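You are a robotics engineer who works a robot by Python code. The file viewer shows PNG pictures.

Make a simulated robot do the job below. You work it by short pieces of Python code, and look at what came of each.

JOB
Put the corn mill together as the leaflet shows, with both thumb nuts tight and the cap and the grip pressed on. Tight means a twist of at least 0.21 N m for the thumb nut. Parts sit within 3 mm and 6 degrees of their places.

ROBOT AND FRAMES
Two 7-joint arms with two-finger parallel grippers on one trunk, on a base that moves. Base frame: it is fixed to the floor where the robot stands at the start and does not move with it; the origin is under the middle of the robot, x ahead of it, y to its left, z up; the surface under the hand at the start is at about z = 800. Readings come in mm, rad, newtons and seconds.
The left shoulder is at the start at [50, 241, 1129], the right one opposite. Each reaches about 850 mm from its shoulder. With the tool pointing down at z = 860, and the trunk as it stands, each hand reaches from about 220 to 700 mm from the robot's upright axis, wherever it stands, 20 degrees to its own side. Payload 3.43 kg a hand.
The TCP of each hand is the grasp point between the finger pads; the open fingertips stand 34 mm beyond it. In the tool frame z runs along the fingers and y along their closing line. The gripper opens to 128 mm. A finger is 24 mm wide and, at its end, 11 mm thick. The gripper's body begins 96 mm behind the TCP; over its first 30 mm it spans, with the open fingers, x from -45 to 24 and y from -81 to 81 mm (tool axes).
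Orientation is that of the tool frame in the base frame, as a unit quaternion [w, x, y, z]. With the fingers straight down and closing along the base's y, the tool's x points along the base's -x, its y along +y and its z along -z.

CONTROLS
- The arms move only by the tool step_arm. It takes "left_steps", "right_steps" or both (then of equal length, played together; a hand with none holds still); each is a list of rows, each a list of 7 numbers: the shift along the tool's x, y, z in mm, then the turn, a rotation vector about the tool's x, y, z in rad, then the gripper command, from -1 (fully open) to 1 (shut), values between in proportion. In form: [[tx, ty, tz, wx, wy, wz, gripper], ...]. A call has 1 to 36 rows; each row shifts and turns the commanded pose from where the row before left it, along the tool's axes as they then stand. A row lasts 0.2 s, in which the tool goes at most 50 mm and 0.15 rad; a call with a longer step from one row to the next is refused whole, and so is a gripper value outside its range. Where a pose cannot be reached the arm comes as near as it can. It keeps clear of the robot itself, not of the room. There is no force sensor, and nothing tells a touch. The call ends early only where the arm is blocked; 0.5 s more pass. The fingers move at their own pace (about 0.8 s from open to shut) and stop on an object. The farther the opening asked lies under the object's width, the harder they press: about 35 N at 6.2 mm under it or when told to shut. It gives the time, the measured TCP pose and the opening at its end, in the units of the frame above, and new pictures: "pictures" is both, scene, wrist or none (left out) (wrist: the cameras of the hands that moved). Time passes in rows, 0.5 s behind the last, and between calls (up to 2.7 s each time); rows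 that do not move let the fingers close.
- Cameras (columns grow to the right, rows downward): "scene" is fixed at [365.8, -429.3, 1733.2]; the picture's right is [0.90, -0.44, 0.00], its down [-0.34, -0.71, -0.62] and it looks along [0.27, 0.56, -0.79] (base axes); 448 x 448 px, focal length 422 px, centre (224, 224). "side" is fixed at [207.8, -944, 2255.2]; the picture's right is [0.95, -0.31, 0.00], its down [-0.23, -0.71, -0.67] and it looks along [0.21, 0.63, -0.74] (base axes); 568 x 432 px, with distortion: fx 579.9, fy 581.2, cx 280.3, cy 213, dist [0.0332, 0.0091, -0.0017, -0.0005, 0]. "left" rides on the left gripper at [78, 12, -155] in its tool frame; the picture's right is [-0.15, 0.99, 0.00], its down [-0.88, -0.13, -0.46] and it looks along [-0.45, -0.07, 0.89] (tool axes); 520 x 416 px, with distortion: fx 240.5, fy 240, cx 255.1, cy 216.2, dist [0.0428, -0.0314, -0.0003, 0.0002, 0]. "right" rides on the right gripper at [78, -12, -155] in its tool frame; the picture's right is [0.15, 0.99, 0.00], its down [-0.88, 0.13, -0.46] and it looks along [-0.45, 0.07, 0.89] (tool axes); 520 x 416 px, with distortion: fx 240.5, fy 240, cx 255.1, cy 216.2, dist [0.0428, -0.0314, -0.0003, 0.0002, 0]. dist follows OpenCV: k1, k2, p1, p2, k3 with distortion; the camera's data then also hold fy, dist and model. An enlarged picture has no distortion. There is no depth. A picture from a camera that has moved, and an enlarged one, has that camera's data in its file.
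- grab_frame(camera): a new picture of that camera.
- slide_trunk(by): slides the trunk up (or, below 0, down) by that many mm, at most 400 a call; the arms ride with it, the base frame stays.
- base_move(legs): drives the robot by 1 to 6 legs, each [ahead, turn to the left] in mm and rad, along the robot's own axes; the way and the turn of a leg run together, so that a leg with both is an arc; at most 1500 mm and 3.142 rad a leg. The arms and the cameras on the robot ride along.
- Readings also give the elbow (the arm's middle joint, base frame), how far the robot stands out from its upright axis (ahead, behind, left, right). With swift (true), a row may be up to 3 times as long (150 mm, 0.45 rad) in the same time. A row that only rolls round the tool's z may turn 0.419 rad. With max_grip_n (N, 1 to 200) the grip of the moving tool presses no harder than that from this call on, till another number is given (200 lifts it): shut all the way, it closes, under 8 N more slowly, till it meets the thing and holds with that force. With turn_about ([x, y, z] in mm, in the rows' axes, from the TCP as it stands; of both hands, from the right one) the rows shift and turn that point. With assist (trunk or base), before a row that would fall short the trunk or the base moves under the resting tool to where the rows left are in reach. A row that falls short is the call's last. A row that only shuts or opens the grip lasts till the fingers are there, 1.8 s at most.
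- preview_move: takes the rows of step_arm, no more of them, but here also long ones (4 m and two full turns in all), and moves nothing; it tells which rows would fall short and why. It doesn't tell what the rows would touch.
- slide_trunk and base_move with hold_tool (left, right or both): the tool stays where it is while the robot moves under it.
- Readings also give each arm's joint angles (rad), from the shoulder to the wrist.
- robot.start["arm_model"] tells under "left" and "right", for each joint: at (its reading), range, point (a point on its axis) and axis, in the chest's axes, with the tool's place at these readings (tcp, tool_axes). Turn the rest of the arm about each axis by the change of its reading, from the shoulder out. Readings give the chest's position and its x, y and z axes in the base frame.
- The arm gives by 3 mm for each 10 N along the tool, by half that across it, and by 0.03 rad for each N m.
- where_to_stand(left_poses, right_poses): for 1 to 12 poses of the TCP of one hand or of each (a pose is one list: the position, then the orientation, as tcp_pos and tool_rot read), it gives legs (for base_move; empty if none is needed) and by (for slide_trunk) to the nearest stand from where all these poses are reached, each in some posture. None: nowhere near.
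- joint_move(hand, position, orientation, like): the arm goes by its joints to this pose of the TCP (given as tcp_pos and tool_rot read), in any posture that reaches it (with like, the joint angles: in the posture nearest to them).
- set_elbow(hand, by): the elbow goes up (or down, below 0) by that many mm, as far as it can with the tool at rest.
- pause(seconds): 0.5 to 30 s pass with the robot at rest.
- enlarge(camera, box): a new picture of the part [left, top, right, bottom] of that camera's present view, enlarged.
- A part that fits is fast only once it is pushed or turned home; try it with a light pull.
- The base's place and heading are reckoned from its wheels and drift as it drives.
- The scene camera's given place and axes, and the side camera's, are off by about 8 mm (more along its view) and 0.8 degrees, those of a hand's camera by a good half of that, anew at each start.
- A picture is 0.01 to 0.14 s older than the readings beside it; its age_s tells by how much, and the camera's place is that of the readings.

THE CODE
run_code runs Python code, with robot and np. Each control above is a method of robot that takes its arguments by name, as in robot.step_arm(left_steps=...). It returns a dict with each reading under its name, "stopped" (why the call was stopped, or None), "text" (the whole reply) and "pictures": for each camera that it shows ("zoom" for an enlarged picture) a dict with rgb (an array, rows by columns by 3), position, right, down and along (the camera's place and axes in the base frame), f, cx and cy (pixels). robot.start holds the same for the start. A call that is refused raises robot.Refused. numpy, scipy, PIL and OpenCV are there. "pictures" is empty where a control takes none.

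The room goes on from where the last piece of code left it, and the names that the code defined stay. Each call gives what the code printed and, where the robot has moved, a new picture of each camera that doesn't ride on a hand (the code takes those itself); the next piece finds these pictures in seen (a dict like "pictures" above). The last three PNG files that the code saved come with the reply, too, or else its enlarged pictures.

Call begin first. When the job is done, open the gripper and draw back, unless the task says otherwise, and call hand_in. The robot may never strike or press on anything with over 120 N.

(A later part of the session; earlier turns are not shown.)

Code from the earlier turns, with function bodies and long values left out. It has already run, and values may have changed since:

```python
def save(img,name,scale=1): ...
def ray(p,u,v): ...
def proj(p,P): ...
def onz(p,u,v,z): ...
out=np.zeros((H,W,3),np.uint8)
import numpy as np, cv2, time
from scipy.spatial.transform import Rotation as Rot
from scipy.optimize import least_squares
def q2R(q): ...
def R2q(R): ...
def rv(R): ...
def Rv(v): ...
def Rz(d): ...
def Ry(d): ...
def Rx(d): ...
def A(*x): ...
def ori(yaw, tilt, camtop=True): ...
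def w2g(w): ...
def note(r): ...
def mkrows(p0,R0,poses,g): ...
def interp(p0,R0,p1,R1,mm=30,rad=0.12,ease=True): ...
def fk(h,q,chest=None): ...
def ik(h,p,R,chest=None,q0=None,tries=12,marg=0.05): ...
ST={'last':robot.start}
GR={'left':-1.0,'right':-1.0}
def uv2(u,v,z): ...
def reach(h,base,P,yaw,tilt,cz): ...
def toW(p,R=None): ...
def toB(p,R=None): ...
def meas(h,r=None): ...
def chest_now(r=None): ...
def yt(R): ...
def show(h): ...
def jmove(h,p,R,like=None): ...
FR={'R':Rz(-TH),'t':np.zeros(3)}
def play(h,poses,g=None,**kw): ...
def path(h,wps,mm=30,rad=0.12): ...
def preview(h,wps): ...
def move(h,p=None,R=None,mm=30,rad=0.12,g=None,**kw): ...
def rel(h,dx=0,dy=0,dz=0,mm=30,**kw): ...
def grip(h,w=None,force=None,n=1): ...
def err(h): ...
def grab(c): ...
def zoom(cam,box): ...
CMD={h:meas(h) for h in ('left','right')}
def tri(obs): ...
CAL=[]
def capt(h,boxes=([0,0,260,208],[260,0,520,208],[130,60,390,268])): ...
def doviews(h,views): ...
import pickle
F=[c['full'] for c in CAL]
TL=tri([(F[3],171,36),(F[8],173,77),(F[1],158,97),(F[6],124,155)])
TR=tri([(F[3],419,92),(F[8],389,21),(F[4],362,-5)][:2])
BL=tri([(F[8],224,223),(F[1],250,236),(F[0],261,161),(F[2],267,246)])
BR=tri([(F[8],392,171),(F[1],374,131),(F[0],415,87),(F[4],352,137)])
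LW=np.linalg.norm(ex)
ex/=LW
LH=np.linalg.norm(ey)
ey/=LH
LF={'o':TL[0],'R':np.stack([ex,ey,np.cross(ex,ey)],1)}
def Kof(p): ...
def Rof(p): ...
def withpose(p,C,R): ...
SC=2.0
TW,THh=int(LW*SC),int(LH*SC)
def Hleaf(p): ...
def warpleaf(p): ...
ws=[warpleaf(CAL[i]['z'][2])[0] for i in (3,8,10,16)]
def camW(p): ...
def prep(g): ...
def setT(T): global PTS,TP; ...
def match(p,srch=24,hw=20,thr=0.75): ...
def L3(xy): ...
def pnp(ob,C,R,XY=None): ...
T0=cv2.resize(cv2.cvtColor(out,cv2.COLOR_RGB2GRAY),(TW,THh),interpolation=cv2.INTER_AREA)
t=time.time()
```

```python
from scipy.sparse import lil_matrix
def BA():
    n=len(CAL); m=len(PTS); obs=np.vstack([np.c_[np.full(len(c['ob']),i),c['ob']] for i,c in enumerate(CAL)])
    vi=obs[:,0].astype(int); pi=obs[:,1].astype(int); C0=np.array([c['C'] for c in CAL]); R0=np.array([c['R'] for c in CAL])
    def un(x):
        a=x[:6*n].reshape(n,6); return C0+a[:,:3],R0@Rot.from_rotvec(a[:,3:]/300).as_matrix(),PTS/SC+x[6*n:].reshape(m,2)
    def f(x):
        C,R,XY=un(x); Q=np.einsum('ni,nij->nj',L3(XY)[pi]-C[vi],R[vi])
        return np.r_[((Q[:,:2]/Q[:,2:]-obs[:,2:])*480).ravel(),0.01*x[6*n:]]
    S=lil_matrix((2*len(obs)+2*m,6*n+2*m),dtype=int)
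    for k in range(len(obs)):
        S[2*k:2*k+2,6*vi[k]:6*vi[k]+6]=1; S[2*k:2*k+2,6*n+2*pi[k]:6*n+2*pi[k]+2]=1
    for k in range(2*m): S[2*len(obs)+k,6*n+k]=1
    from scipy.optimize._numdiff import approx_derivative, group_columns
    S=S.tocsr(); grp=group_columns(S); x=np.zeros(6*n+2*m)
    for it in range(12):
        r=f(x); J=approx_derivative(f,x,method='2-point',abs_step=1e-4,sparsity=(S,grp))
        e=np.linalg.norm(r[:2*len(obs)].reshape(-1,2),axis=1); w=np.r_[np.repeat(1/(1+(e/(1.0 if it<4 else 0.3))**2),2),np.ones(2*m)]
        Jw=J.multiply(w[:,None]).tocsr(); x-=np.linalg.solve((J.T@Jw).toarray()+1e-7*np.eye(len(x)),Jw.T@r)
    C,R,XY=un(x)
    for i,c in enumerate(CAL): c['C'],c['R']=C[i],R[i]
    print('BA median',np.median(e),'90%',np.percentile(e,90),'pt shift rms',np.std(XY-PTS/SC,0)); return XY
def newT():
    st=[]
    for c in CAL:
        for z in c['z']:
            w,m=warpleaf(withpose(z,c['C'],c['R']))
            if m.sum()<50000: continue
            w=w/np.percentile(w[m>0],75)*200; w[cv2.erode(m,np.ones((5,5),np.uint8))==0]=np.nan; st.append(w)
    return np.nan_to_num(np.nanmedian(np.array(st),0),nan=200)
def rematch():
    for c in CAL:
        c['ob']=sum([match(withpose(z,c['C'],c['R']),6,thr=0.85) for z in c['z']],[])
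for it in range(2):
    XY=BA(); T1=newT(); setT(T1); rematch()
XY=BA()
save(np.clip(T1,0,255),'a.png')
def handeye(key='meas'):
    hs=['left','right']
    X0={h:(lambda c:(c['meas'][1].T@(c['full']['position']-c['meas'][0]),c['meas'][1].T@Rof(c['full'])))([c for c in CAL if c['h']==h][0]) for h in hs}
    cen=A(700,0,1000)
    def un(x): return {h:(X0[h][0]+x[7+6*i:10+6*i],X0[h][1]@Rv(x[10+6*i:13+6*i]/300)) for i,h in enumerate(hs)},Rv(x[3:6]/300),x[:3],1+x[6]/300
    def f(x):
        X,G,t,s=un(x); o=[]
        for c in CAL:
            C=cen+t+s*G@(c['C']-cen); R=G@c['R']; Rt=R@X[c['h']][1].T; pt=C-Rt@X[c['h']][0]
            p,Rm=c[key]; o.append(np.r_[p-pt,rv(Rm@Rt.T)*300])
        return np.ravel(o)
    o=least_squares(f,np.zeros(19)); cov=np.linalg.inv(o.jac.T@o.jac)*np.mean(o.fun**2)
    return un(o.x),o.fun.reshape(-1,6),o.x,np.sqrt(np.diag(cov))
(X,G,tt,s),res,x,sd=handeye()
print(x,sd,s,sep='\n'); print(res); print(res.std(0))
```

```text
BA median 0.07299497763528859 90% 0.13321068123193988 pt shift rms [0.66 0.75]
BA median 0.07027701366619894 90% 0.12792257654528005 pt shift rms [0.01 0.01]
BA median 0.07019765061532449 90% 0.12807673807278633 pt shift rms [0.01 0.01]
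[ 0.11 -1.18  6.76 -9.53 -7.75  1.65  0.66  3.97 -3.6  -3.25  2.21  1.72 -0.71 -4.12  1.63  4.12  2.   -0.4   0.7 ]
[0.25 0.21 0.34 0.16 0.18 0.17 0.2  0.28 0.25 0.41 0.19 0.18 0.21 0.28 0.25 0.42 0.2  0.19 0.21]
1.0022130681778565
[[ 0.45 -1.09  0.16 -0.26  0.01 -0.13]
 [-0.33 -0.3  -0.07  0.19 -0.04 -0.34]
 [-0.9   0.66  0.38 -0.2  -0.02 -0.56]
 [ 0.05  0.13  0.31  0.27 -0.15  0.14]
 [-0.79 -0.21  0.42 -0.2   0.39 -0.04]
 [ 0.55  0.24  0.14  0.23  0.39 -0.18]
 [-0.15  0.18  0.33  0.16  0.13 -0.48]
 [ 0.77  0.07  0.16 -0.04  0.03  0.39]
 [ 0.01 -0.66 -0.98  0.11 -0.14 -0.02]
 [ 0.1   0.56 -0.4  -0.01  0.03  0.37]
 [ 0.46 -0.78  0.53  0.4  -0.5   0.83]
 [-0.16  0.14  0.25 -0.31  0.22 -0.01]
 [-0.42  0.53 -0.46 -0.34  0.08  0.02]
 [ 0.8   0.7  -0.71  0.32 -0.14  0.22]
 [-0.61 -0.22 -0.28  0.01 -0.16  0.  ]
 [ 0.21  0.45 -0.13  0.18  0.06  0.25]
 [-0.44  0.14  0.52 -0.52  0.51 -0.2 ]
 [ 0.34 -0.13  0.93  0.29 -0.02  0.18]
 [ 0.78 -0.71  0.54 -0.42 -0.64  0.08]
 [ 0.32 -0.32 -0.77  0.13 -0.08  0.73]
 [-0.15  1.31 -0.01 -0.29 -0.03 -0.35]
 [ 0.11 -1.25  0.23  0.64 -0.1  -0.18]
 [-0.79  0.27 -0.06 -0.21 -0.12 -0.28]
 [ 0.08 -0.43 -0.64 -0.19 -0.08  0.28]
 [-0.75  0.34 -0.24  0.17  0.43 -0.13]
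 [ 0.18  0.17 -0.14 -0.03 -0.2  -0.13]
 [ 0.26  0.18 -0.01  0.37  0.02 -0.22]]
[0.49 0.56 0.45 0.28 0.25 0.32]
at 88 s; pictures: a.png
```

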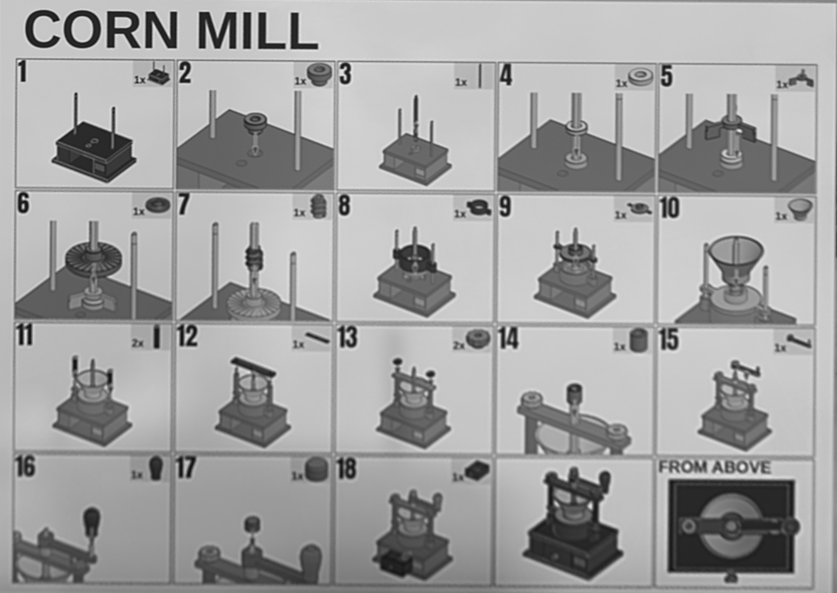

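```python
cen=A(700,0,1000)
LF={'o':cen+tt+s*G@(LF['o']-cen),'R':G@LF['R']}; SC=SC/s
for c in CAL: c['C']=cen+tt+s*G@(c['C']-cen); c['R']=G@c['R']
HE=X; print(HE,LF)
def cam2tool(h,C,R):
    Rt=R@HE[h][1].T; return C-Rt@HE[h][0],Rt
def tool2cam(h,p,R): return p+R@HE[h][0],R@HE[h][1]
rows=[]
for c in CAL:
    h=c['h']; pt,Rt=cam2tool(h,c['C'],c['R']); c['true']=(pt,Rt)
    pf,Rf,_=fk(h,c['r'][h+'_joint angles'],chest_now(c['r']))
    nom=Rt.T@(c['full']['position']-pt)
    rows.append(np.r_[pt-c['cmd'][0],np.degrees(rv(Rt@c['cmd'][1].T)),pt-pf,nom])
print(np.array(rows))
```

```text
{'left': (array([  80.7 ,    8.53, -158.63]), array([[-0.14, -0.88, -0.44],
       [ 0.99, -0.13, -0.06],
       [-0.  , -0.45,  0.89]])), 'right': (array([  74.44,  -12.29, -151.86]), array([[ 0.14, -0.88, -0.45],
       [ 0.99,  0.13,  0.07],
       [-0.  , -0.45,  0.89]]))} {'o': array([ 895.51,  167.02, 1064.24]), 'R': array([[ 0.03, -0.5 ,  0.87],
       [-1.  , -0.02,  0.03],
       [ 0.01, -0.87, -0.5 ]])}
[[   0.59   -0.57    0.24    0.11    0.17   -0.08    0.37    0.49   -0.25   77.37   12.84 -154.97]
 [  -0.77    0.65    0.47    0.05    0.02   -0.02    0.01   -0.24   -0.1    77.59   11.56 -153.96]
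 [  -0.44    0.03   -0.88   -0.21    0.07   -0.29    1.01    1.29   -0.69   78.51   11.35 -153.86]
 [  -0.07   -0.52    0.09    0.19    0.22    0.07    1.03    0.73   -1.14   76.73   10.85 -153.89]
 [  -0.76   -0.39   -0.22    0.01    0.09   -0.09   -0.51   -0.35    0.9    77.53   12.38 -154.98]
 [  -2.21   -1.02   -0.14   -0.11   -0.01    0.24   -0.52   -0.03    0.11   78.49   12.19 -154.83]
 [   0.74   -0.58    0.17    0.26    0.06    0.07   -0.92    0.22   -0.36   78.44   11.89 -154.94]
 [   0.65   -0.92    0.04   -0.09    0.11   -0.08   -1.71    0.01   -0.7    78.87   11.14 -155.19]
 [  -0.68    0.04   -0.12    0.08   -0.29   -0.27   -1.39   -0.67    0.39   76.72   11.64 -153.53]
 [  -0.41   -0.56   -0.1     0.03   -0.21   -0.07   -0.22   -0.36    0.66   76.3    10.92 -154.71]
 [   0.31    0.55   -0.43   -0.1     0.24   -0.12   -0.29    0.09   -0.02   77.44   11.81 -154.63]
 [  -0.13   -0.08    0.55    0.08   -0.18   -0.05   -0.14   -0.08    0.67   77.06   12.03 -154.65]
 [   0.31   -0.44    0.56    0.08   -0.15   -0.05   -0.02   -0.5     0.1    77.6    10.61 -155.04]
 [  -0.28   -0.51    1.21    0.06    0.05   -0.04    1.48   -0.13   -0.57   75.78    9.95 -154.82]
 [  -0.14    0.85    0.28   -0.1     0.29   -0.27    1.28    0.2    -0.26   77.82  -13.95 -156.28]
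 [  -0.62    0.04   -0.57    0.02   -0.13   -0.1    -0.27    1.05   -0.33   77.33  -12.2  -156.56]
 [  -0.04   -0.74    0.28   -0.19   -0.03   -0.12    0.65   -0.86    1.72   77.96  -13.28 -155.8 ]
 [   1.44   -0.61   -0.63    0.01    0.05   -0.16   -0.09   -0.52    1.63   77.92  -11.47 -156.11]
 [   0.56   -0.96   -0.44    0.09   -0.      0.2     0.23   -0.76    1.31   76.33  -11.86 -155.68]
 [   0.61   -1.28   -0.83    0.06    0.14    0.2     0.28   -1.22    1.51   77.42  -11.9  -157.12]
 [   0.78   -2.15   -0.09    0.07    0.2    -0.11    0.49   -0.59    1.56   77.64  -13.32 -156.23]
 [   0.56   -0.6    -0.03   -0.01   -0.15   -0.23   -0.45   -0.11   -0.12   78.51  -13.11 -156.33]
 [   8.15   -8.06    8.26   -3.09    0.61    3.05    0.17   -0.16    1.58   77.04  -11.52 -155.6 ]
 [  12.64   -1.65   10.64   -3.19    0.35    3.13    0.2     0.48    1.14   78.08  -12.75 -155.49]
 [   8.78    0.99    7.54   -3.11    0.52    3.18    0.96   -0.34    1.01   76.51  -12.52 -157.23]
 [   3.06   -3.15    2.94   -3.08    0.54    3.18    0.23    1.2     1.08   77.08  -12.17 -156.2 ]
 [  19.84   -1.35   18.11   -3.21    0.48    3.15    0.22    1.09    0.67   76.71  -12.49 -157.16]]
at 88 s; pictures: none, as the robot has not moved
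```

```python
lib=r'''
from scipy.ndimage import map_coordinates
def circ(c,r,a0=0,a1=360,n=48,R=None):
    a=np.radians(np.linspace(a0,a1,n)); P=np.stack([np.cos(a),np.sin(a),0*a],1)*r
    return np.array(c)+(P if R is None else P@R.T)
def az(c,p):
    d=p['position']-np.array(c); return np.degrees(np.arctan2(d[1],d[0]))
def near(c,r,p,h=80,n=24,R=None):
    d=p['position']-np.array(c); d=d if R is None else R.T@d; a=np.degrees(np.arctan2(d[1],d[0])); return circ(c,r,a-h,a+h,n,R)
def far(c,r,p,h=80,n=24,R=None):
    d=p['position']-np.array(c); d=d if R is None else R.T@d; a=np.degrees(np.arctan2(d[1],d[0]))+180; return circ(c,r,a-h,a+h,n,R)
def line(a,b,n=16,m=0.0): return np.array(a)+(np.array(b)-np.array(a))*np.linspace(m,1-m,n)[:,None]
def sil(a,b,r,p,n=16):
    a=np.array(a,float);b=np.array(b,float); ax=(b-a)/np.linalg.norm(b-a); d=p['position']-a; d=d-ax*(d@ax); D=np.linalg.norm(d); d/=D; s=np.cross(ax,d)
    ca=min(r/D,0.99); sa=np.sqrt(1-ca*ca)
    return [line(a+r*(ca*d+k*sa*s),b+r*(ca*d+k*sa*s),n) for k in(1,-1)]
def hexa(c,af,ang,R=None,n=6):
    V=circ(c,af/np.sqrt(3),ang,ang+360,7,R); return [line(V[i],V[i+1],n,0.12) for i in range(6)]
def grads(p,sig):
    k='g%.1f'%sig
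    if k not in p:
        im=cv2.GaussianBlur(np.sqrt(p['rgb'].astype(np.float32)+4)*12,(0,0),sig); p[k]=im
    return p[k]
def fit(views,model,x0,free=None,srch=(10,5,3,2),sig=1.0,prior=None,verbose=True,mm=False):
    x=np.array(x0,float); free=list(range(len(x))) if free is None else list(free); x00=x.copy()
    for s in srch:
        D=[]
        for p in views:
            cs=model(x,p); U=[proj(p,c) for c in cs]; T=np.vstack([np.gradient(u,axis=0) for u in U]); U=np.vstack(U)
            N=np.c_[-T[:,1],T[:,0]]; N/=np.linalg.norm(N,axis=1)[:,None]+1e-9
            S=s if not mm else max(1.5,s*p['f']/np.linalg.norm(np.vstack(cs).mean(0)-p['position']))
            t=np.arange(-np.ceil(S)-1,np.ceil(S)+1.01,0.5); Q=U[:,None]+N[:,None]*t[None,:,None]; im=grads(p,sig)
            V=np.stack([map_coordinates(im[...,k],[Q[...,1],Q[...,0]],order=1,mode='nearest') for k in range(3)],-1)
            g=np.linalg.norm(V[:,2:]-V[:,:-2],axis=-1); tt=t[1:-1]; gw=g*np.exp(-0.5*(tt/(1.2*S))**2)
            pk=np.zeros(g.shape,bool); pk[:,1:-1]=(g[:,1:-1]>=g[:,2:])&(g[:,1:-1]>g[:,:-2]); gw=gw*pk
            j=gw.argmax(1); i=np.arange(len(j)); ok=(gw[i,j]>1.5)&(U[:,0]>3)&(U[:,1]>3)&(U[:,0]<im.shape[1]-4)&(U[:,1]<im.shape[0]-4)
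            j=np.clip(j,1,g.shape[1]-2); den=g[i,j-1]+g[i,j+1]-2*g[i,j]; d=np.clip(0.5*(g[i,j-1]-g[i,j+1])/np.where(np.abs(den)<1e-9,1,den),-1,1)
            E=U+N*(tt[j]+0.5*d)[:,None]; D.append((E,N,ok*np.minimum(1,g[i,j]/8)**0.5)); p['E']=E[ok]
        def f(y):
            xx=x.copy(); xx[free]=y
            o=[np.sum((proj(p,np.vstack(model(xx,p)))-E)*N,1)*w for p,(E,N,w) in zip(views,D)]
            if prior is not None: o.append((xx-x00)[free]*np.array(prior,float)[free])
            else: o.append((xx-x00)[free]*0.01)
            return np.concatenate(o)
        o=least_squares(f,x[free],loss='cauchy',f_scale=max(0.4,S/4),diff_step=None,x_scale=1.0,max_nfev=15); x[free]=o.x
    if verbose:
        r=np.abs(o.fun); r=r[r>0]; print('fit',x,'med %.2f inl %.2f'%(np.median(r),np.mean(r<1)))
    return x
def draw(p,curves=(),scale=1,col=(0,255,0),pts=(),dots=True,E=False):
    im=p['rgb'] if scale==1 else cv2.resize(p['rgb'],None,fx=scale,fy=scale,interpolation=cv2.INTER_CUBIC)
    im=np.ascontiguousarray(im.copy()); cv=lambda u:((u+0.5)*scale-0.5)
    for c in curves:
        u=cv(proj(p,c))
        if np.abs(u).max()>2e4: continue
        if dots:
            for q in u: cv2.circle(im,tuple((q*16).astype(int).tolist()),14,col,-1,cv2.LINE_AA,4)
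        else: cv2.polylines(im,[(u*16).astype(np.int32)],False,col,1,cv2.LINE_AA,4)
    for P in pts:
        q=cv(proj(p,P)[0]); cv2.drawMarker(im,(int(round(q[0])),int(round(q[1]))),(255,0,255),cv2.MARKER_CROSS,12,1)
    if E:
        for q in cv(p['E']): cv2.circle(im,tuple((q*16).astype(int).tolist()),12,(255,0,0),-1,cv2.LINE_AA,4)
    return im
def tile(ims,name='a.png',cols=3,scale=1):
    h=max(i.shape[0] for i in ims); w=max(i.shape[1] for i in ims); n=len(ims); cols=min(cols,n); o=np.zeros((h*((n+cols-1)//cols),w*cols,3),np.uint8)
    for k,i in enumerate(ims): o[k//cols*h:k//cols*h+i.shape[0],k%cols*w:k%cols*w+i.shape[1]]=i
    save(o,name,scale)
def crop(p,P,size,out=400):
    # virtual close-up of picture p around point P, size mm across
    u=proj(p,P)[0]; z=(np.array(P)-p['position'])@p['along']; s=out/(size*p['f']/z)
    M=np.array([[s,0,out/2-s*u[0]],[0,s,out/2-s*u[1]]]); q={k:v for k,v in p.items() if not k.startswith('g')}
    q['rgb']=cv2.warpAffine(p['rgb'],M,(out,out),flags=cv2.INTER_CUBIC); q['f']=p['f']*s; q['cx']=p['cx']*s+M[0,2]; q['cy']=p['cy']*s+M[1,2]
    if 'fy' in p: q['fy']=p['fy']*s
    return q
CP={}
def readpose(h):
    p,R=meas(h); c=grab(h); Rc=Rof(c); R2=Rc@NOM[h][1].T; Rm=R@Rv(0.5*rv(R.T@R2)); p2=c['position']-Rm@NOM[h][0]
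    return 0.6*p+0.4*p2,Rm,c
def locate(h,leaf=True,quiet=False):
    p,R,c=readpose(h); C,Rc=tool2cam(h,p,R); n=0
    if leaf:
        c0=withpose(c,C,Rc); X=L3(PTS/SC); u=proj(c0,X); ok=(u[:,0]>5)&(u[:,0]<515)&(u[:,1]>5)&(u[:,1]<300)&((X-C)@Rc[:,2]>50)
        if ok.sum()>=10:
            u=u[ok]; x0,y0=np.maximum(u.min(0)-12,0); x1,y1=np.minimum(u.max(0)+12,[520,416])
            bs=[[x0,y0,x1,y1]] if x1-x0<200 else [[x0,y0,(x0+x1)/2+15,y1],[(x0+x1)/2-15,y0,x1,y1]]
            zs=[zoom(h,b) for b in bs]; C1,R1=C,Rc
            for s in (14,5):
                ob=sum([match(withpose(z,C1,R1),s,thr=0.8) for z in zs],[]); n=len(ob)
                if n<14: break
                C1,R1,e=pnp(ob,C1,R1)
            if n>=14:
                pt,Rt=cam2tool(h,C1,R1)
                if not quiet: print(h,'leaf n',n,'med %.2f'%np.median(e),'true-read',(pt-p).round(2),np.degrees(rv(Rt@R.T)).round(2))
                C,Rc,p,R=C1,R1,pt,Rt
        if n<14 and not quiet: print(h,'no leaflet fix',n)
    CP[h]=(C,Rc); TRUE[h]=(p,R); return withpose(c,C,Rc)
DIM={'left':(520,416),'right':(520,416),'scene':(448,448),'side':(568,432)}
def snap(cam,P,size):
    c=withpose(INTR[cam],*CP[cam]); u=proj(c,P)[0]; z=(np.array(P)-c['position'])@c['along']; W,H=DIM[cam]
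    k=np.clip(size*c['f']/z/H,1/6.,1); w,h=W*k,H*k; x0=np.clip(u[0]-w/2,0,W-w); y0=np.clip(u[1]-h/2,0,H-h)
    return withpose(zoom(cam,[x0,y0,x0+w,y0+h]),*CP[cam])
def full(cam): return withpose(grab(cam),*CP[cam])
'''
open('lib3.py','w').write(lib); exec(lib)
TRUE={}; NOM={}
for h in('left','right'):
    cs=[c for c in CAL if c['h']==h]
    NOM[h]=(np.mean([c['true'][1].T@(c['full']['position']-c['true'][0]) for c in cs],0),Rot.from_matrix([c['true'][1].T@Rof(c['full']) for c in cs]).mean().as_matrix())
INTR={c:{k:v for k,v in grab(c).items() if k!='rgb'} for c in DIM}
for cam,bs in [('scene',[[190,85,310,205],[260,120,380,240],[190,160,310,280]]),('side',[[280,105,400,197],[310,150,430,242],[280,175,400,267]])]:
    zs=[zoom(cam,b) for b in bs]; C,R=zs[0]['position'],Rof(zs[0])
    for sr in (60,10,4):
        ob=sum([match(withpose(z,C,R),sr,thr=0.75) for z in zs],[]); C,R,e=pnp(ob,C,R)
    print(cam,len(ob),np.median(e),C-zs[0]['position'],np.degrees(rv(R@Rof(zs[0]).T))); CP[cam]=(C,R)
CV=[withpose(c['z'][2],c['C'],c['R']) for c in CAL]
def mpost(x,p): return sil([x[0],x[1],900],[x[0],x[1],1000],x[2],p)
vs=[CV[i] for i in (0,1,4,8,6,14,15,18,22,20)]
pL=fit(vs,mpost,[610,119,4],srch=(12,6,3,2)); pR=fit(vs,mpost,[614,-39,4],srch=(12,6,3,2))
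def mhole(x,p): return [circ(x[:3],x[3])]
hc=fit(vs,mhole,[612,40,882,9],srch=(8,4,2,2))
tile([draw(crop(p,A(612,40,950),260,500),mpost(pL,p)+mpost(pR,p)+mhole(hc,p)) for p in vs[::2]+[snap('scene',A(612,40,950),260)]])
```

```text
scene 161 0.02014473203726741 [-3.48  6.23  0.04] [0.3  0.07 0.06]
side 192 0.009870774644069302 [-0.71  8.23 -6.12] [-0.4  -0.26  0.29]
fit [609.95 114.56   3.92] med 0.17 inl 0.96
fit [614.72 -41.15   3.98] med 0.18 inl 0.93
fit [612.36  36.73 884.3   11.17] med 0.13 inl 0.96
at 88 s; pictures: a.png
```

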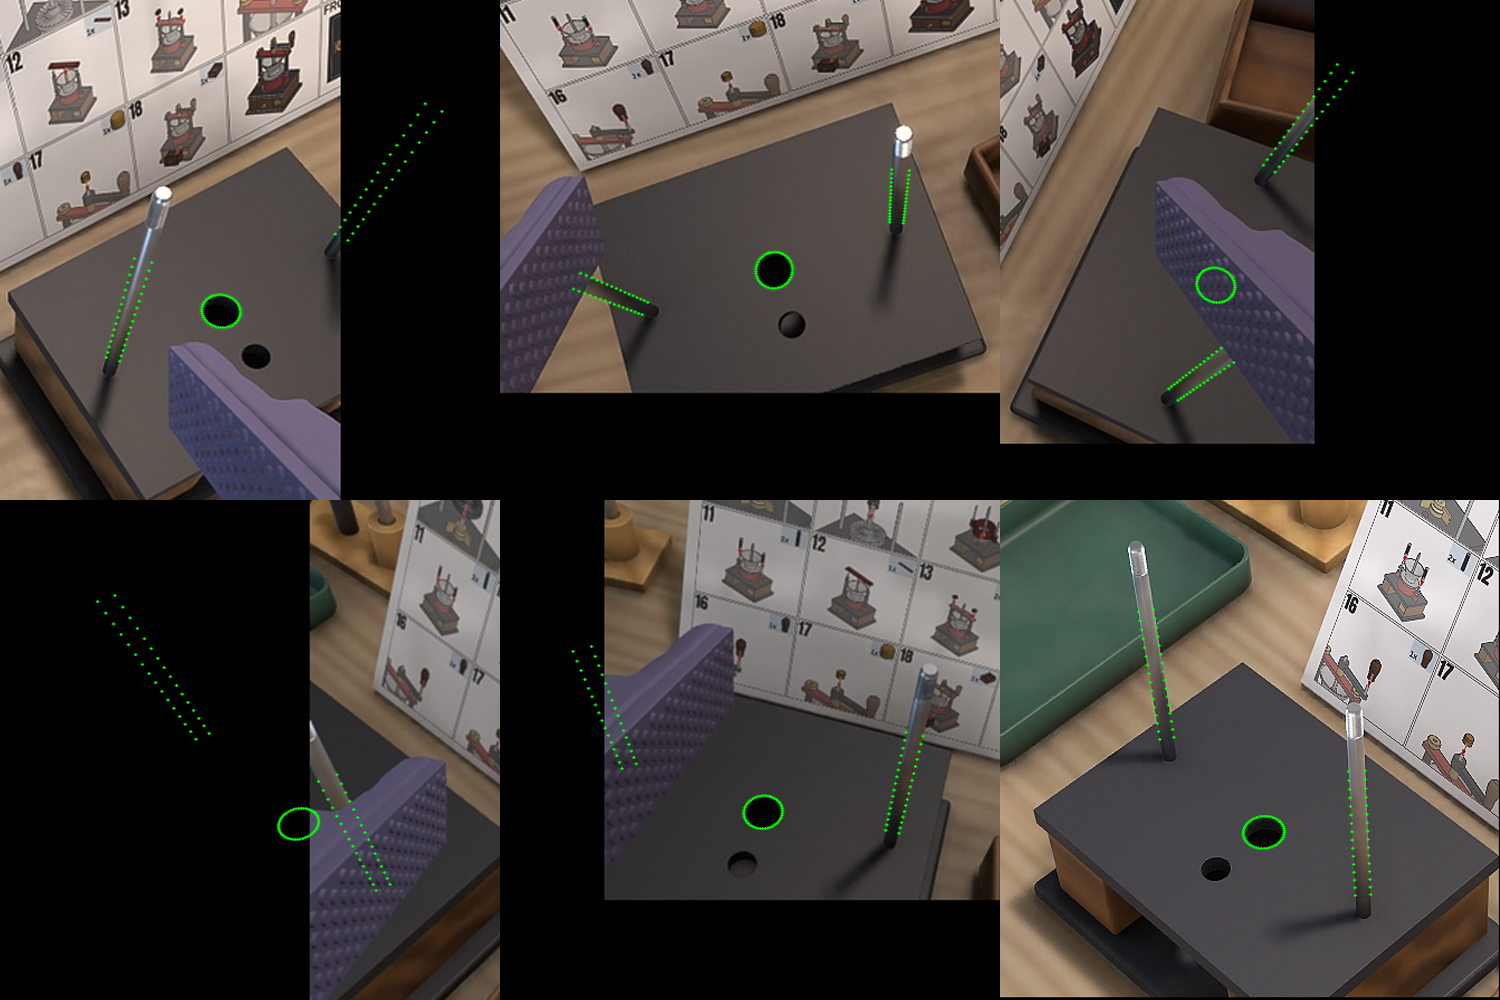

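```python
lib=r'''
STD=('time:','left_','right_','left joints allow','right joints allow','trunk travel','robot x','stands out','chest ')
def extra(r): return [l for l in r['text'].split('\n') if l.strip() and not l.startswith(STD)]
def play(h,poses,g=None,**kw):
    if g is None: g=GR[h]
    r=None; gs=np.array(g if np.ndim(g) else [g]*len(poses),float)
    for i in range(0,len(poses),36):
        ps=poses[i:i+36]; rows=mkrows(*CMD[h],ps,gs[i:i+36])
        r=note(robot.step_arm(**{h+'_steps':rows},**kw)); CMD[h]=ps[-1]; GR[h]=rows[-1][6]
        ex=extra(r)
        if ex: print('TEXT',ex)
        e,a=err(h)
        if r['stopped'] or np.linalg.norm(e)>12 or np.linalg.norm(a)>3 or any('short' in l for l in ex):
            print('STOPPED',r['stopped'],e,a); CMD[h]=meas(h); raise RuntimeError('stopped: '+str(r['stopped']))
    return r
def box(lo,hi,p,R):
    c=[p+R@A(x,y,z) for x in(lo[0],hi[0]) for y in(lo[1],hi[1]) for z in(lo[2],hi[2])]
    return [line(c[i],c[j],2) for i in range(8) for j in range(i) if bin(i^j).count('1')==1]
'''
open('lib4.py','w').write(lib); exec(lib)
print(err('right')); CMD['right']=meas('right')
jmove('right',A(430,-400,1120),ori(0,30),like=ST['last']['right_joint angles']); show('right')
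move('left',A(600,230,1090),ori(-20,45)); locate('left'); p,R=TRUE['left']
s1=snap('scene',p+R@A(20,0,-90),330); s2=snap('scene',p+R@A(0,0,-10),170); s3=snap('left',p+R@A(0,55,15),80)
cs=box((-12,64,-96),(12,75,34),p,R)+box((-12,-75,-96),(12,-64,34),p,R)+box((-45,-81,-126),(24,81,-96),p,R)
tile([draw(s,cs,1.5,dots=False,pts=[CP['left'][0]]*(s is not s3)) for s in (s1,s2,s3)],cols=2)
```

```text
(array([ 26.6, -10.8,  28. ]), array([-3.02,  0.76,  3.  ]))
right p [ 428.9 -401.4 1119.2] yaw/tilt/roll [ 0.1 29.9  0.3] w 128.0 q [ 2.1   1.74 -1.27  2.13 -1.4   1.83  0.4 ] elb [ 117. -498. 1114.] chestz 1129.4 stop None
left leaf n 112 med 0.05 true-read [-0.82 -0.02  1.08] [-0.03  0.02  0.02]
at 92 s; pictures: scene, side, a.png
```

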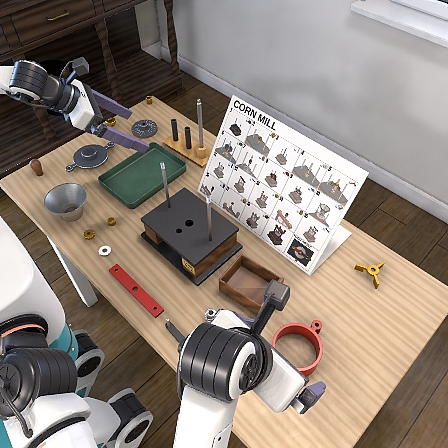

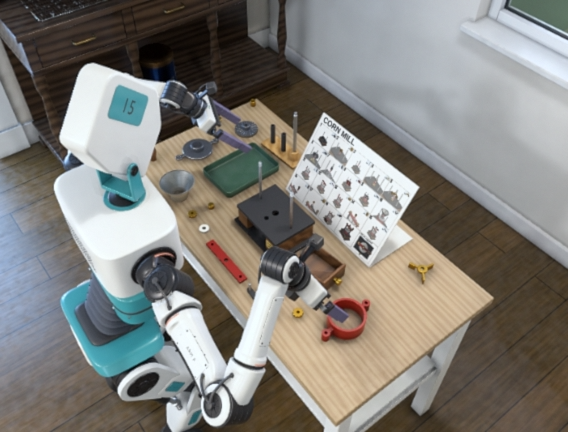

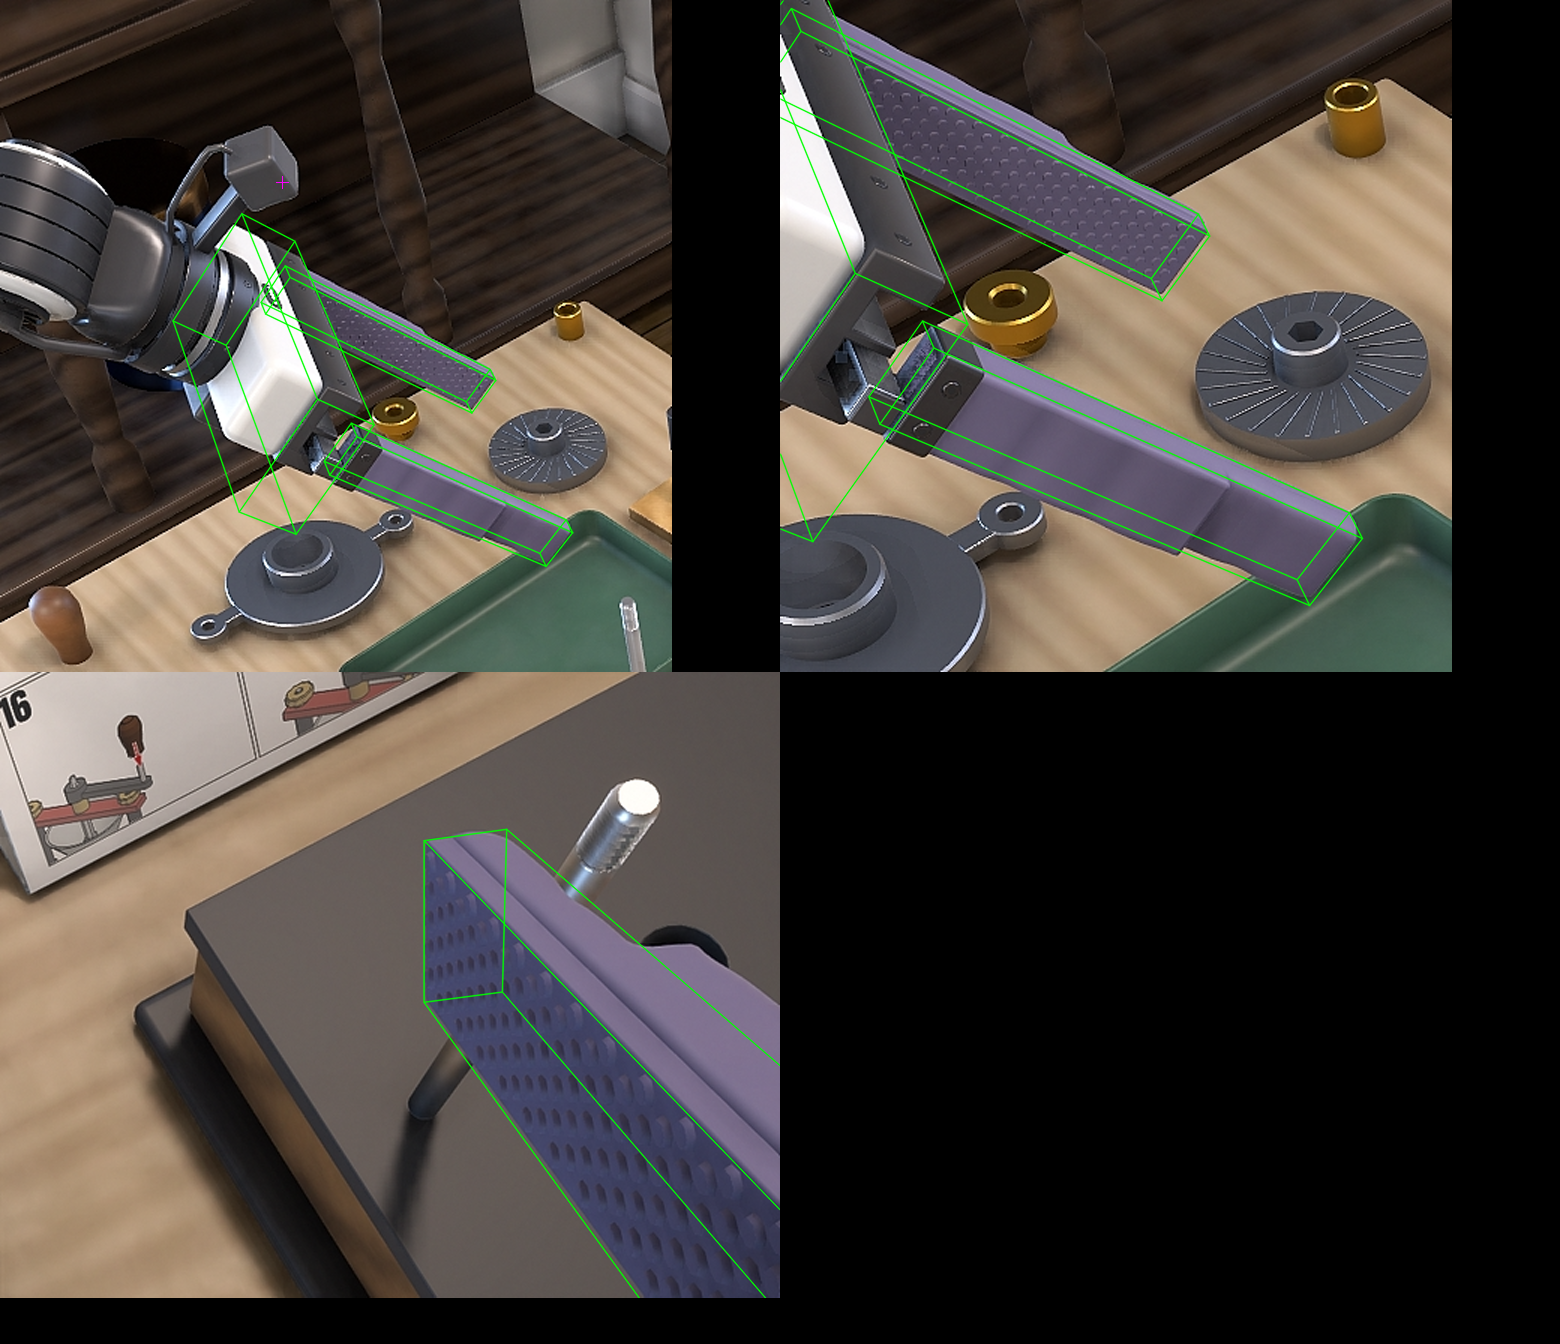

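```python
move('left',A(660,480,1000),ori(20,45)); locate('left',leaf=False); show('left')
P0={'bush':A(749,594,815),'burr':A(815,493,815),'sleeve':A(923,600,815),'upper':A(605,496,810),'grip':A(440,585,820)}
V={}
for k,sz in (('bush',70),('burr',110),('sleeve',70)):
    V[k]=[snap('left',P0[k],sz),snap('scene',P0[k],sz)]
tile([V[k][i]['rgb'] for i in (0,1) for k in V])
```

```text
left p [659.9 481.9 998.9] yaw/tilt/roll [19.9 45.1  0.1] w 127.9 q [ 1.57  1.32 -1.47  1.96 -2.21  1.25  1.08] elb [ 249.  587. 1138.] chestz 1133.3 stop None
at 95 s; pictures: scene, side, a.png
```

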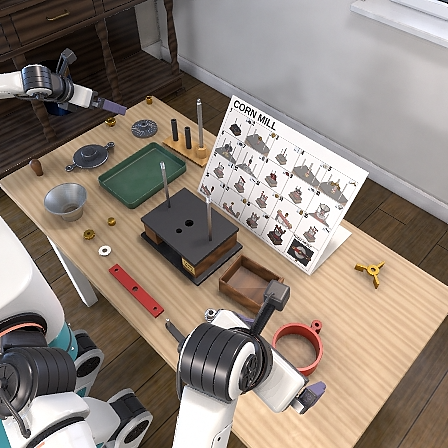

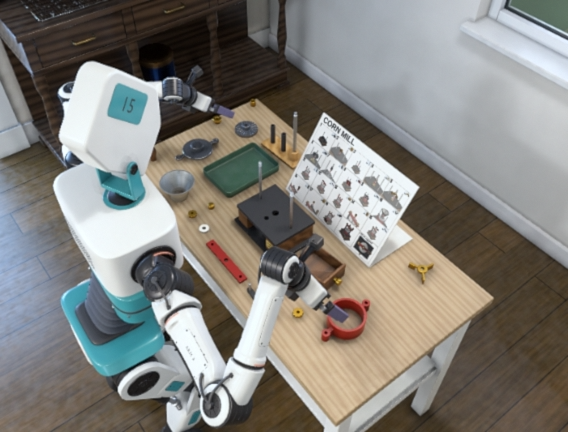

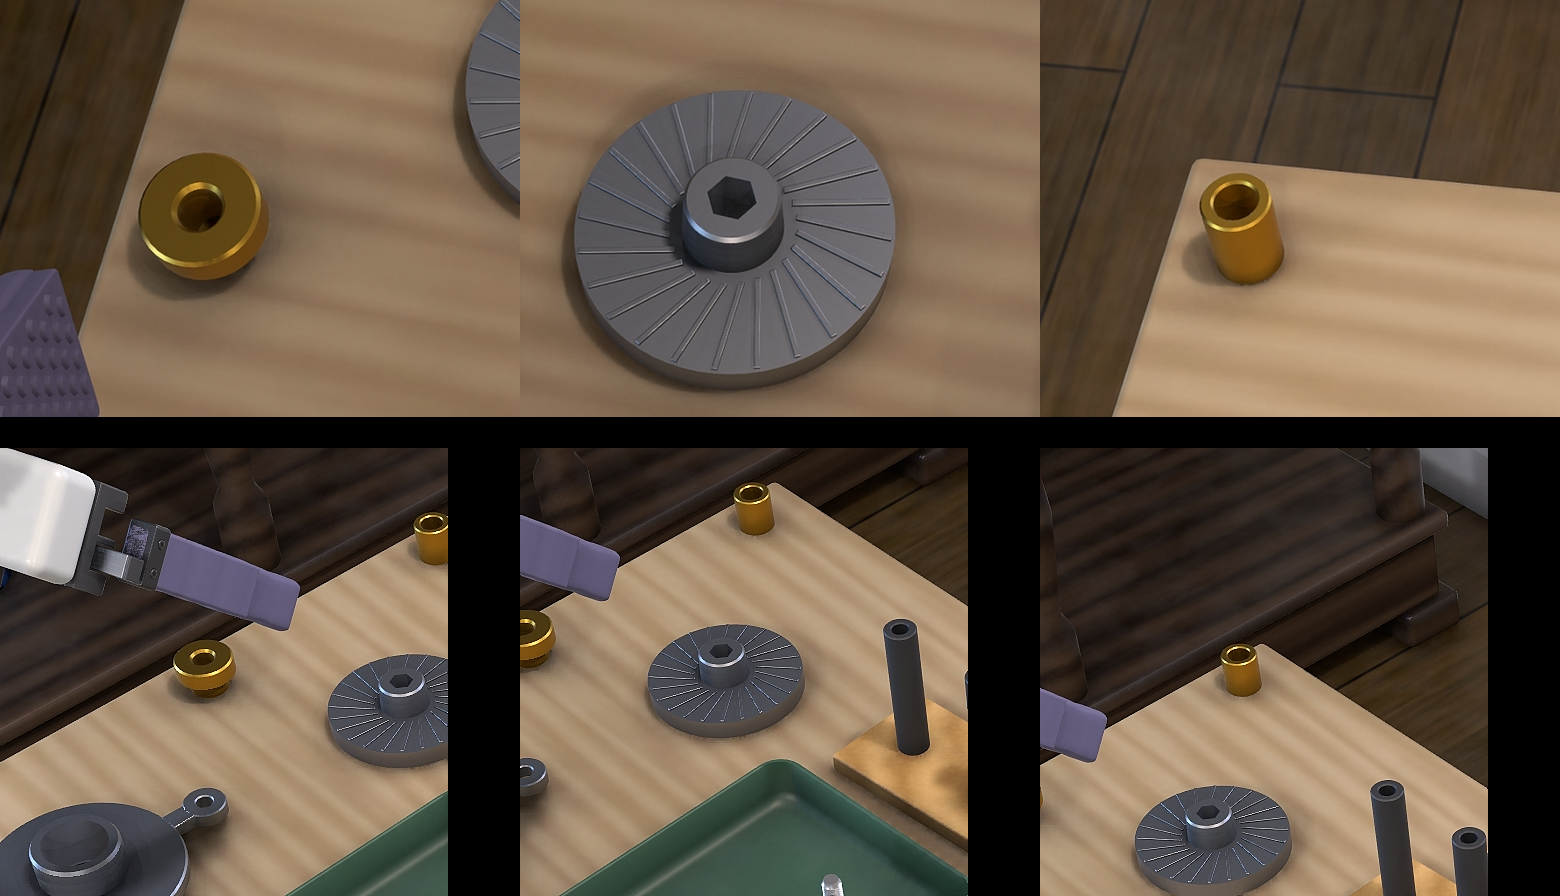

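```python
cb=tri([(V['bush'][0],200,206),(V['bush'][1],203.5,209)]); cu=tri([(V['burr'][0],212,197),(V['burr'][1],201,203)]); cs_=tri([(V['sleeve'][0],196,199),(V['sleeve'][1],199,207)])
print(cb,cu,cs_)
# generic cylinder: x,y,ztop,r,zbot
def mcyl(x,p,ch=0.8):
    t=A(x[0],x[1],x[2]-ch); b=A(x[0],x[1],x[4])
    return [far(t+A(0,0,ch*0.6),x[3]-ch*0.5,p,75),near(b,x[3],p,70)]+sil(t-A(0,0,1),b+A(0,0,1),x[3],p,8)
xb=fit(V['bush'],mcyl,[*cb[0],17,cb[0][2]-11],srch=(8,4,2,2))
xs=fit(V['sleeve'],mcyl,[*cs_[0],11,cs_[0][2]-28],srch=(8,4,2,2))
def mburr(x,p): return [circ([x[0],x[1],x[2]],x[3]),near([x[0],x[1],x[4]],x[3],p,60)]+hexa([x[0],x[1],x[5]],x[6],x[7])
best=None
xu=fit(V['burr'],lambda x,p:mburr(x,p)[:2],[cu[0][0],cu[0][1],cu[0][2]-16,42,801,cu[0][2],12.6,20],free=range(5),srch=(10,5,2,2))
def hexang(p,uv,c):
    P=onz(p,*uv,c[2]); d=P-c; return np.degrees(np.arctan2(d[1],d[0]))%60,np.linalg.norm(d[:2])*np.sqrt(3)
print([hexang(V['burr'][0],uv,cu[0]) for uv in [(188,192),(207,175),(231,180),(236,202),(217,219),(193,214)]])
tile([draw(crop(p,xb[:3],60,400),mcyl(xb,p)) for p in V['bush']]+[draw(crop(p,xs[:3],70,400),mcyl(xs,p)) for p in V['sleeve']]+[draw(crop(p,xu[:3],110,400),mburr(xu,p)[:2]) for p in V['burr']],cols=4)
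```

```text
(array([744.51, 608.22, 820.89]), array([0.24, 0.24])) (array([809.85, 505.83, 825.92]), array([0.11, 0.11])) (array([917.82, 618.42, 821.59]), array([0.41, 0.41]))
fit [743.76 608.71 821.11  17.02 811.12] med 0.29 inl 0.92
fit [917.02 618.57 822.75  10.87 799.43] med 0.17 inl 0.92
fit [809.4  505.91 810.81  44.09 800.16 825.92  12.6   20.  ] med 0.20 inl 0.91
[(np.float64(28.35723761857517), np.float64(11.438395200551707)), (np.float64(24.073887690322273), np.float64(11.678597101890857)), (np.float64(26.460546472437244), np.float64(12.090936053472529)), (np.float64(26.112723904155246), np.float64(11.392074238404385)), (np.float64(23.21169528799234), np.float64(11.955320214405436)), (np.float64(27.60789840429834), np.float64(12.401392199859538))]
at 95 s; pictures: a.png
```

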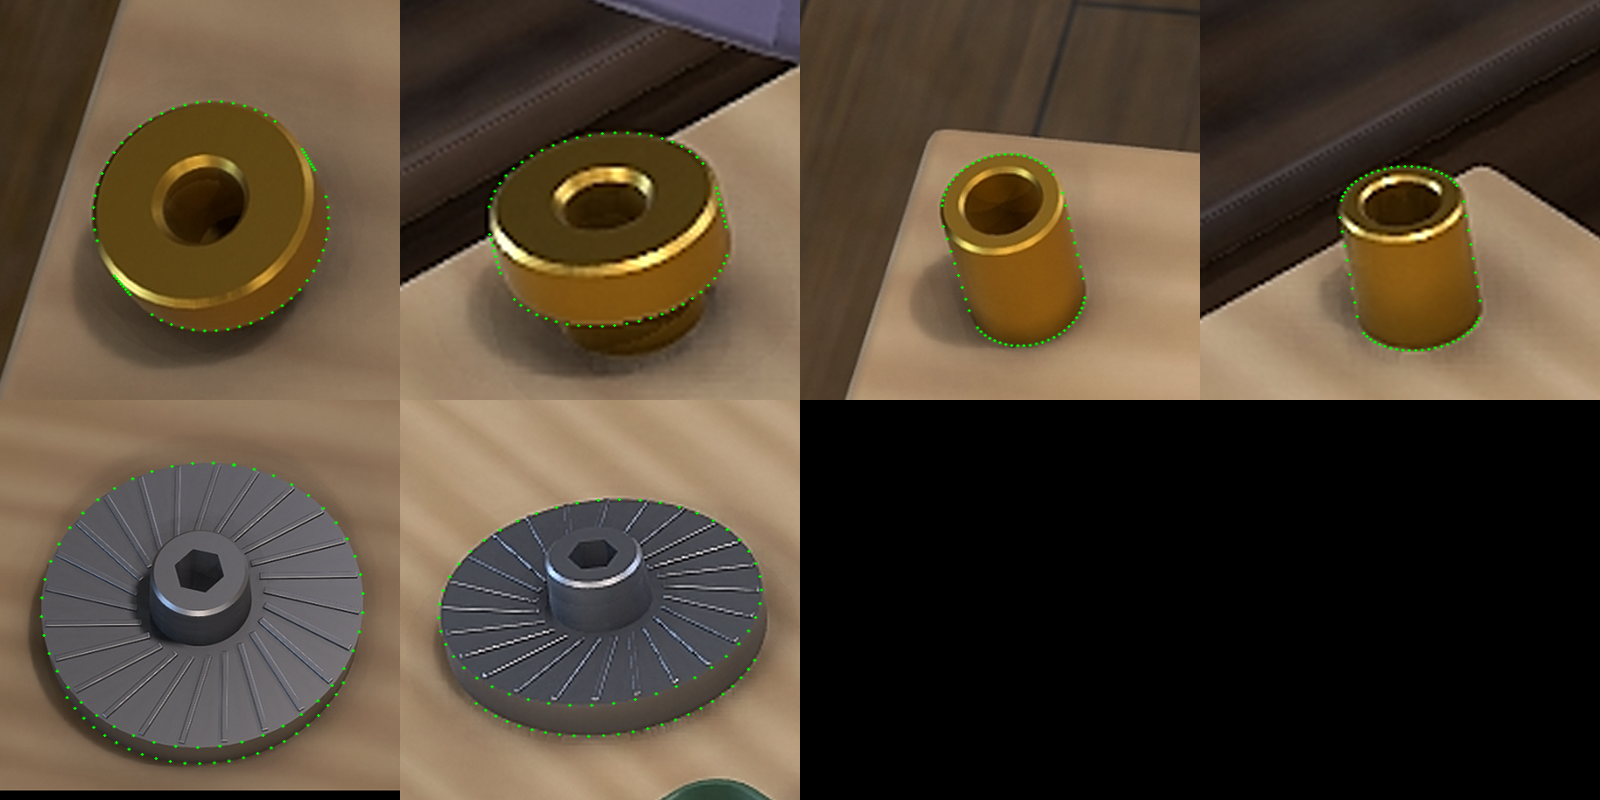

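```python
lib=r'''
def gpose(c,zc,yaw,tilt,d=2.0):
    R=ori(yaw,tilt); K=A(c[0],c[1],zc)-d*(Rz(yaw)@A(1,0,0)); return K-R@A(-12,0,34),R
def servo(h,p,R=None,leaf=True,tol=0.25,n=3,quiet=True):
    R=CMD[h][1] if R is None else R
    for i in range(n+1):
        locate(h,leaf,quiet=True); pt,Rt=TRUE[h]; e=p-pt; a=rv(R@Rt.T)
        if not quiet or i==n or (np.linalg.norm(e)<tol and np.linalg.norm(a)<0.005): print('servo',i,e.round(2),np.degrees(a).round(2))
        if i==n or (np.linalg.norm(e)<tol and np.linalg.norm(a)<0.005): break
        assert np.linalg.norm(e)<8
        play(h,[(CMD[h][0]+e,Rv(a)@CMD[h][1])]*2)
def fingers(h,w=None):
    p,R=TRUE[h]; w=(ST['last'][h+'_width'] if w is None else w)/2
    return [line(p+R@A(*a),p+R@A(*b),2) for s in(1,-1) for a,b in (((-12,s*w,-30),(-12,s*w,34)),((-12,s*w,34),(12,s*w,34)),((12,s*w,34),(12,s*w,-30)))]
'''
open('lib5.py','w').write(lib); exec(lib)
p,R=gpose(xb,812.3,25,30,2.5)
print(preview('left',[(p+A(0,0,60),R),(p,R)])['text'])
move('left',p+A(0,0,50),R,g=w2g(64)); show('left')
locate('left',leaf=False)
v=[snap('left',xb[:3],70),snap('scene',xb[:3],70)]
xb2=fit(v+V['bush'][:1],mcyl,xb,srch=(6,3,2))
tile([draw(q,mcyl(xb2,q)) for q in v]+[full('left')['rgb']])
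```

```text
every row is in reach
left p [735.2 604.1 897.4] yaw/tilt/roll [24.9 29.8  0.2] w 63.9 q [ 1.44  1.04 -1.47  1.09 -1.89  1.08  0.56] elb [ 328.  549. 1113.] chestz 1133.3 stop None
fit [743.58 607.78 822.28  16.66 811.72] med 0.40 inl 0.75
at 97 s; pictures: scene, side, a.png
```

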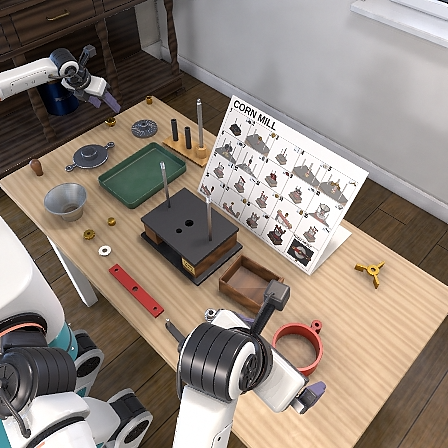

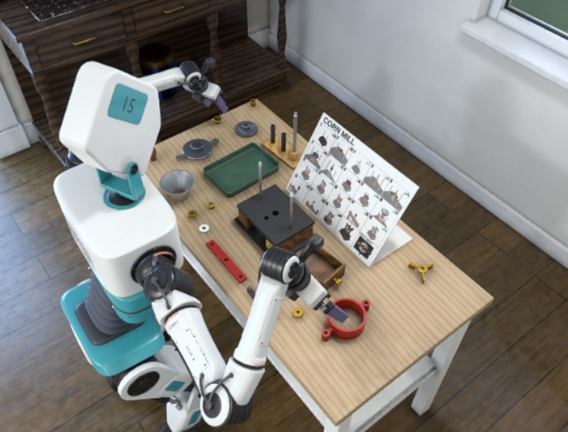

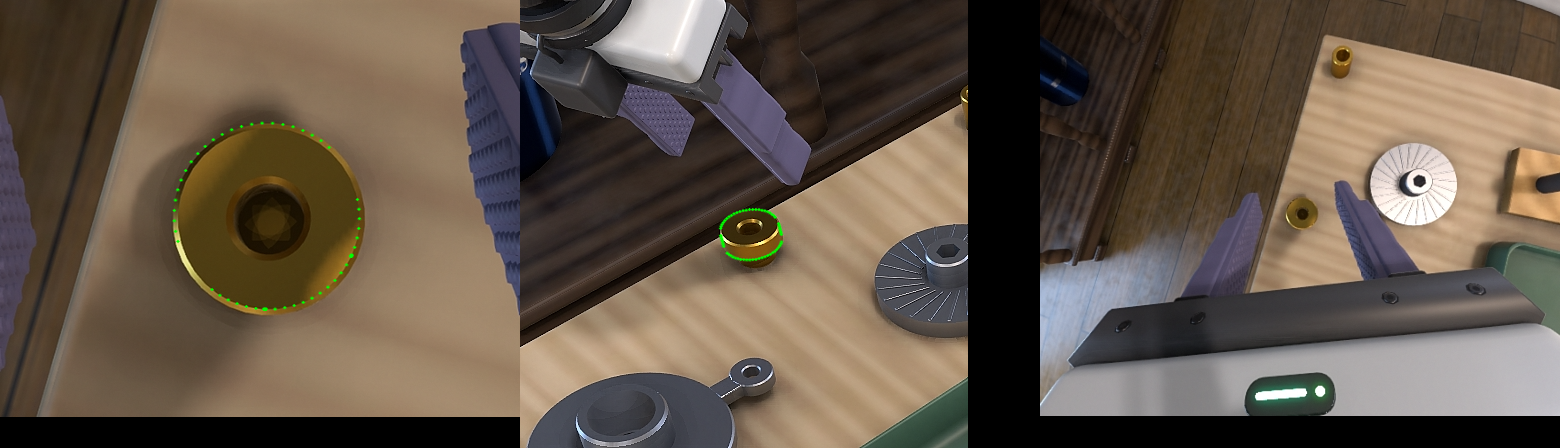

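```python
def mtop(x,p): return [circ(x[:3],x[3])]
x=fit(v[:1],mtop,[743.6,608,820.2,17],free=[0,1,3],srch=(8,4,2)); 
p,R=gpose([743.5,607.8],812.3,25,30,2.5)
move('left',p,R,mm=15); locate('left',leaf=False); print(err('left'),TRUE['left'][0]-p)
a0=snap('left',A(743.5,607.8,820),55); x0=fit([a0],mtop,x,free=[0,1,3],srch=(10,4,2))
grip('left',None,force=30); locate('left',leaf=False); show('left')
a1=snap('left',A(743.5,607.8,820),55); x1=fit([a1],mtop,x0,free=[0,1,3],srch=(10,4,2)); T1_=TRUE['left']
loc=T1_[1].T@(x1[:3]-T1_[0])
rel('left',dz=60,mm=15); locate('left',leaf=False); show('left')
P=TRUE['left'][0]+TRUE['left'][1]@loc
a2=snap('left',P,55); x2=fit([a2],mtop,[*P,17],free=[0,1,3],srch=(10,4,2)); print(P)
tile([draw(a0,mtop(x0,0)),draw(a1,mtop(x1,0)),draw(a2,mtop(x2,0)),snap('scene',P,60)['rgb']],cols=4)
```

```text
fit [743.54 607.61 820.2   16.53] med 0.41 inl 0.75
(array([0.32, 0.11, 0.86]), array([ 0.01,  0.1 , -0.  ])) [ 0.   -0.5   0.81]
numpy/_core/fromnumeric.py:3860: RuntimeWarning: Mean of empty slice.
  return _methods._mean(a, axis=axis, dtype=dtype,
numpy/_core/_methods.py:144: RuntimeWarning: invalid value encountered in scalar divide
  ret = ret.dtype.type(ret / rcount)
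fit [743.54 607.61 820.2   16.53] med nan inl nan
left p [735.4 604.2 848.6] yaw/tilt/roll [25. 30. -0.] w 0.0 q [ 1.35  1.03 -1.48  1.06 -1.9   0.97  0.58] elb [ 328.  547. 1098.] chestz 1133.3 stop None
fit [744.03 607.33 820.2   16.17] med 0.02 inl 0.78
left p [734.7 605.4 907.5] yaw/tilt/roll [25.  30.   0.1] w 0.0 q [ 1.47  1.05 -1.48  1.1  -1.88  1.09  0.56] elb [ 327.  553. 1117.] chestz 1135.9 stop None
fit [743.52 608.25 879.57  15.9 ] med 0.11 inl 0.67
[743.46 608.15 879.57]
at 102 s; pictures: scene, side
```

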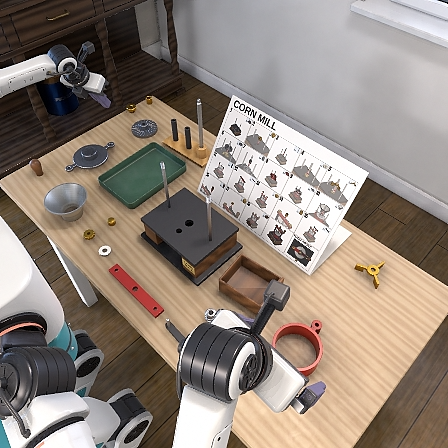

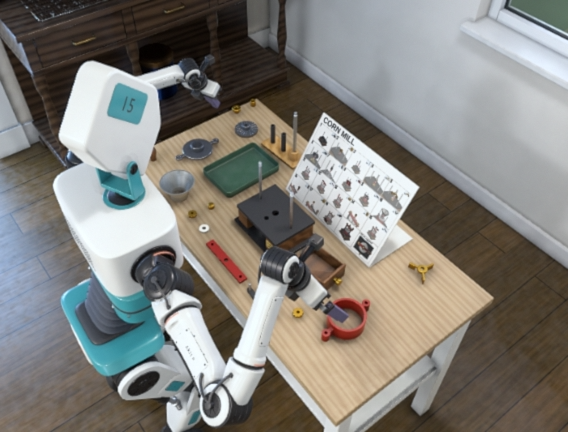

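```python
print(GR, a0['rgb'].shape)
tile([a0['rgb'],a1['rgb'],a2['rgb'],snap('scene',A(820,610,820),150)['rgb'],full('left')['rgb'],snap('left',A(830,615,815),100)['rgb']],'b.png',cols=3)
```

```text
{'left': 1.0, 'right': -1.0} (417, 520, 3)
at 102 s; pictures: b.png
```

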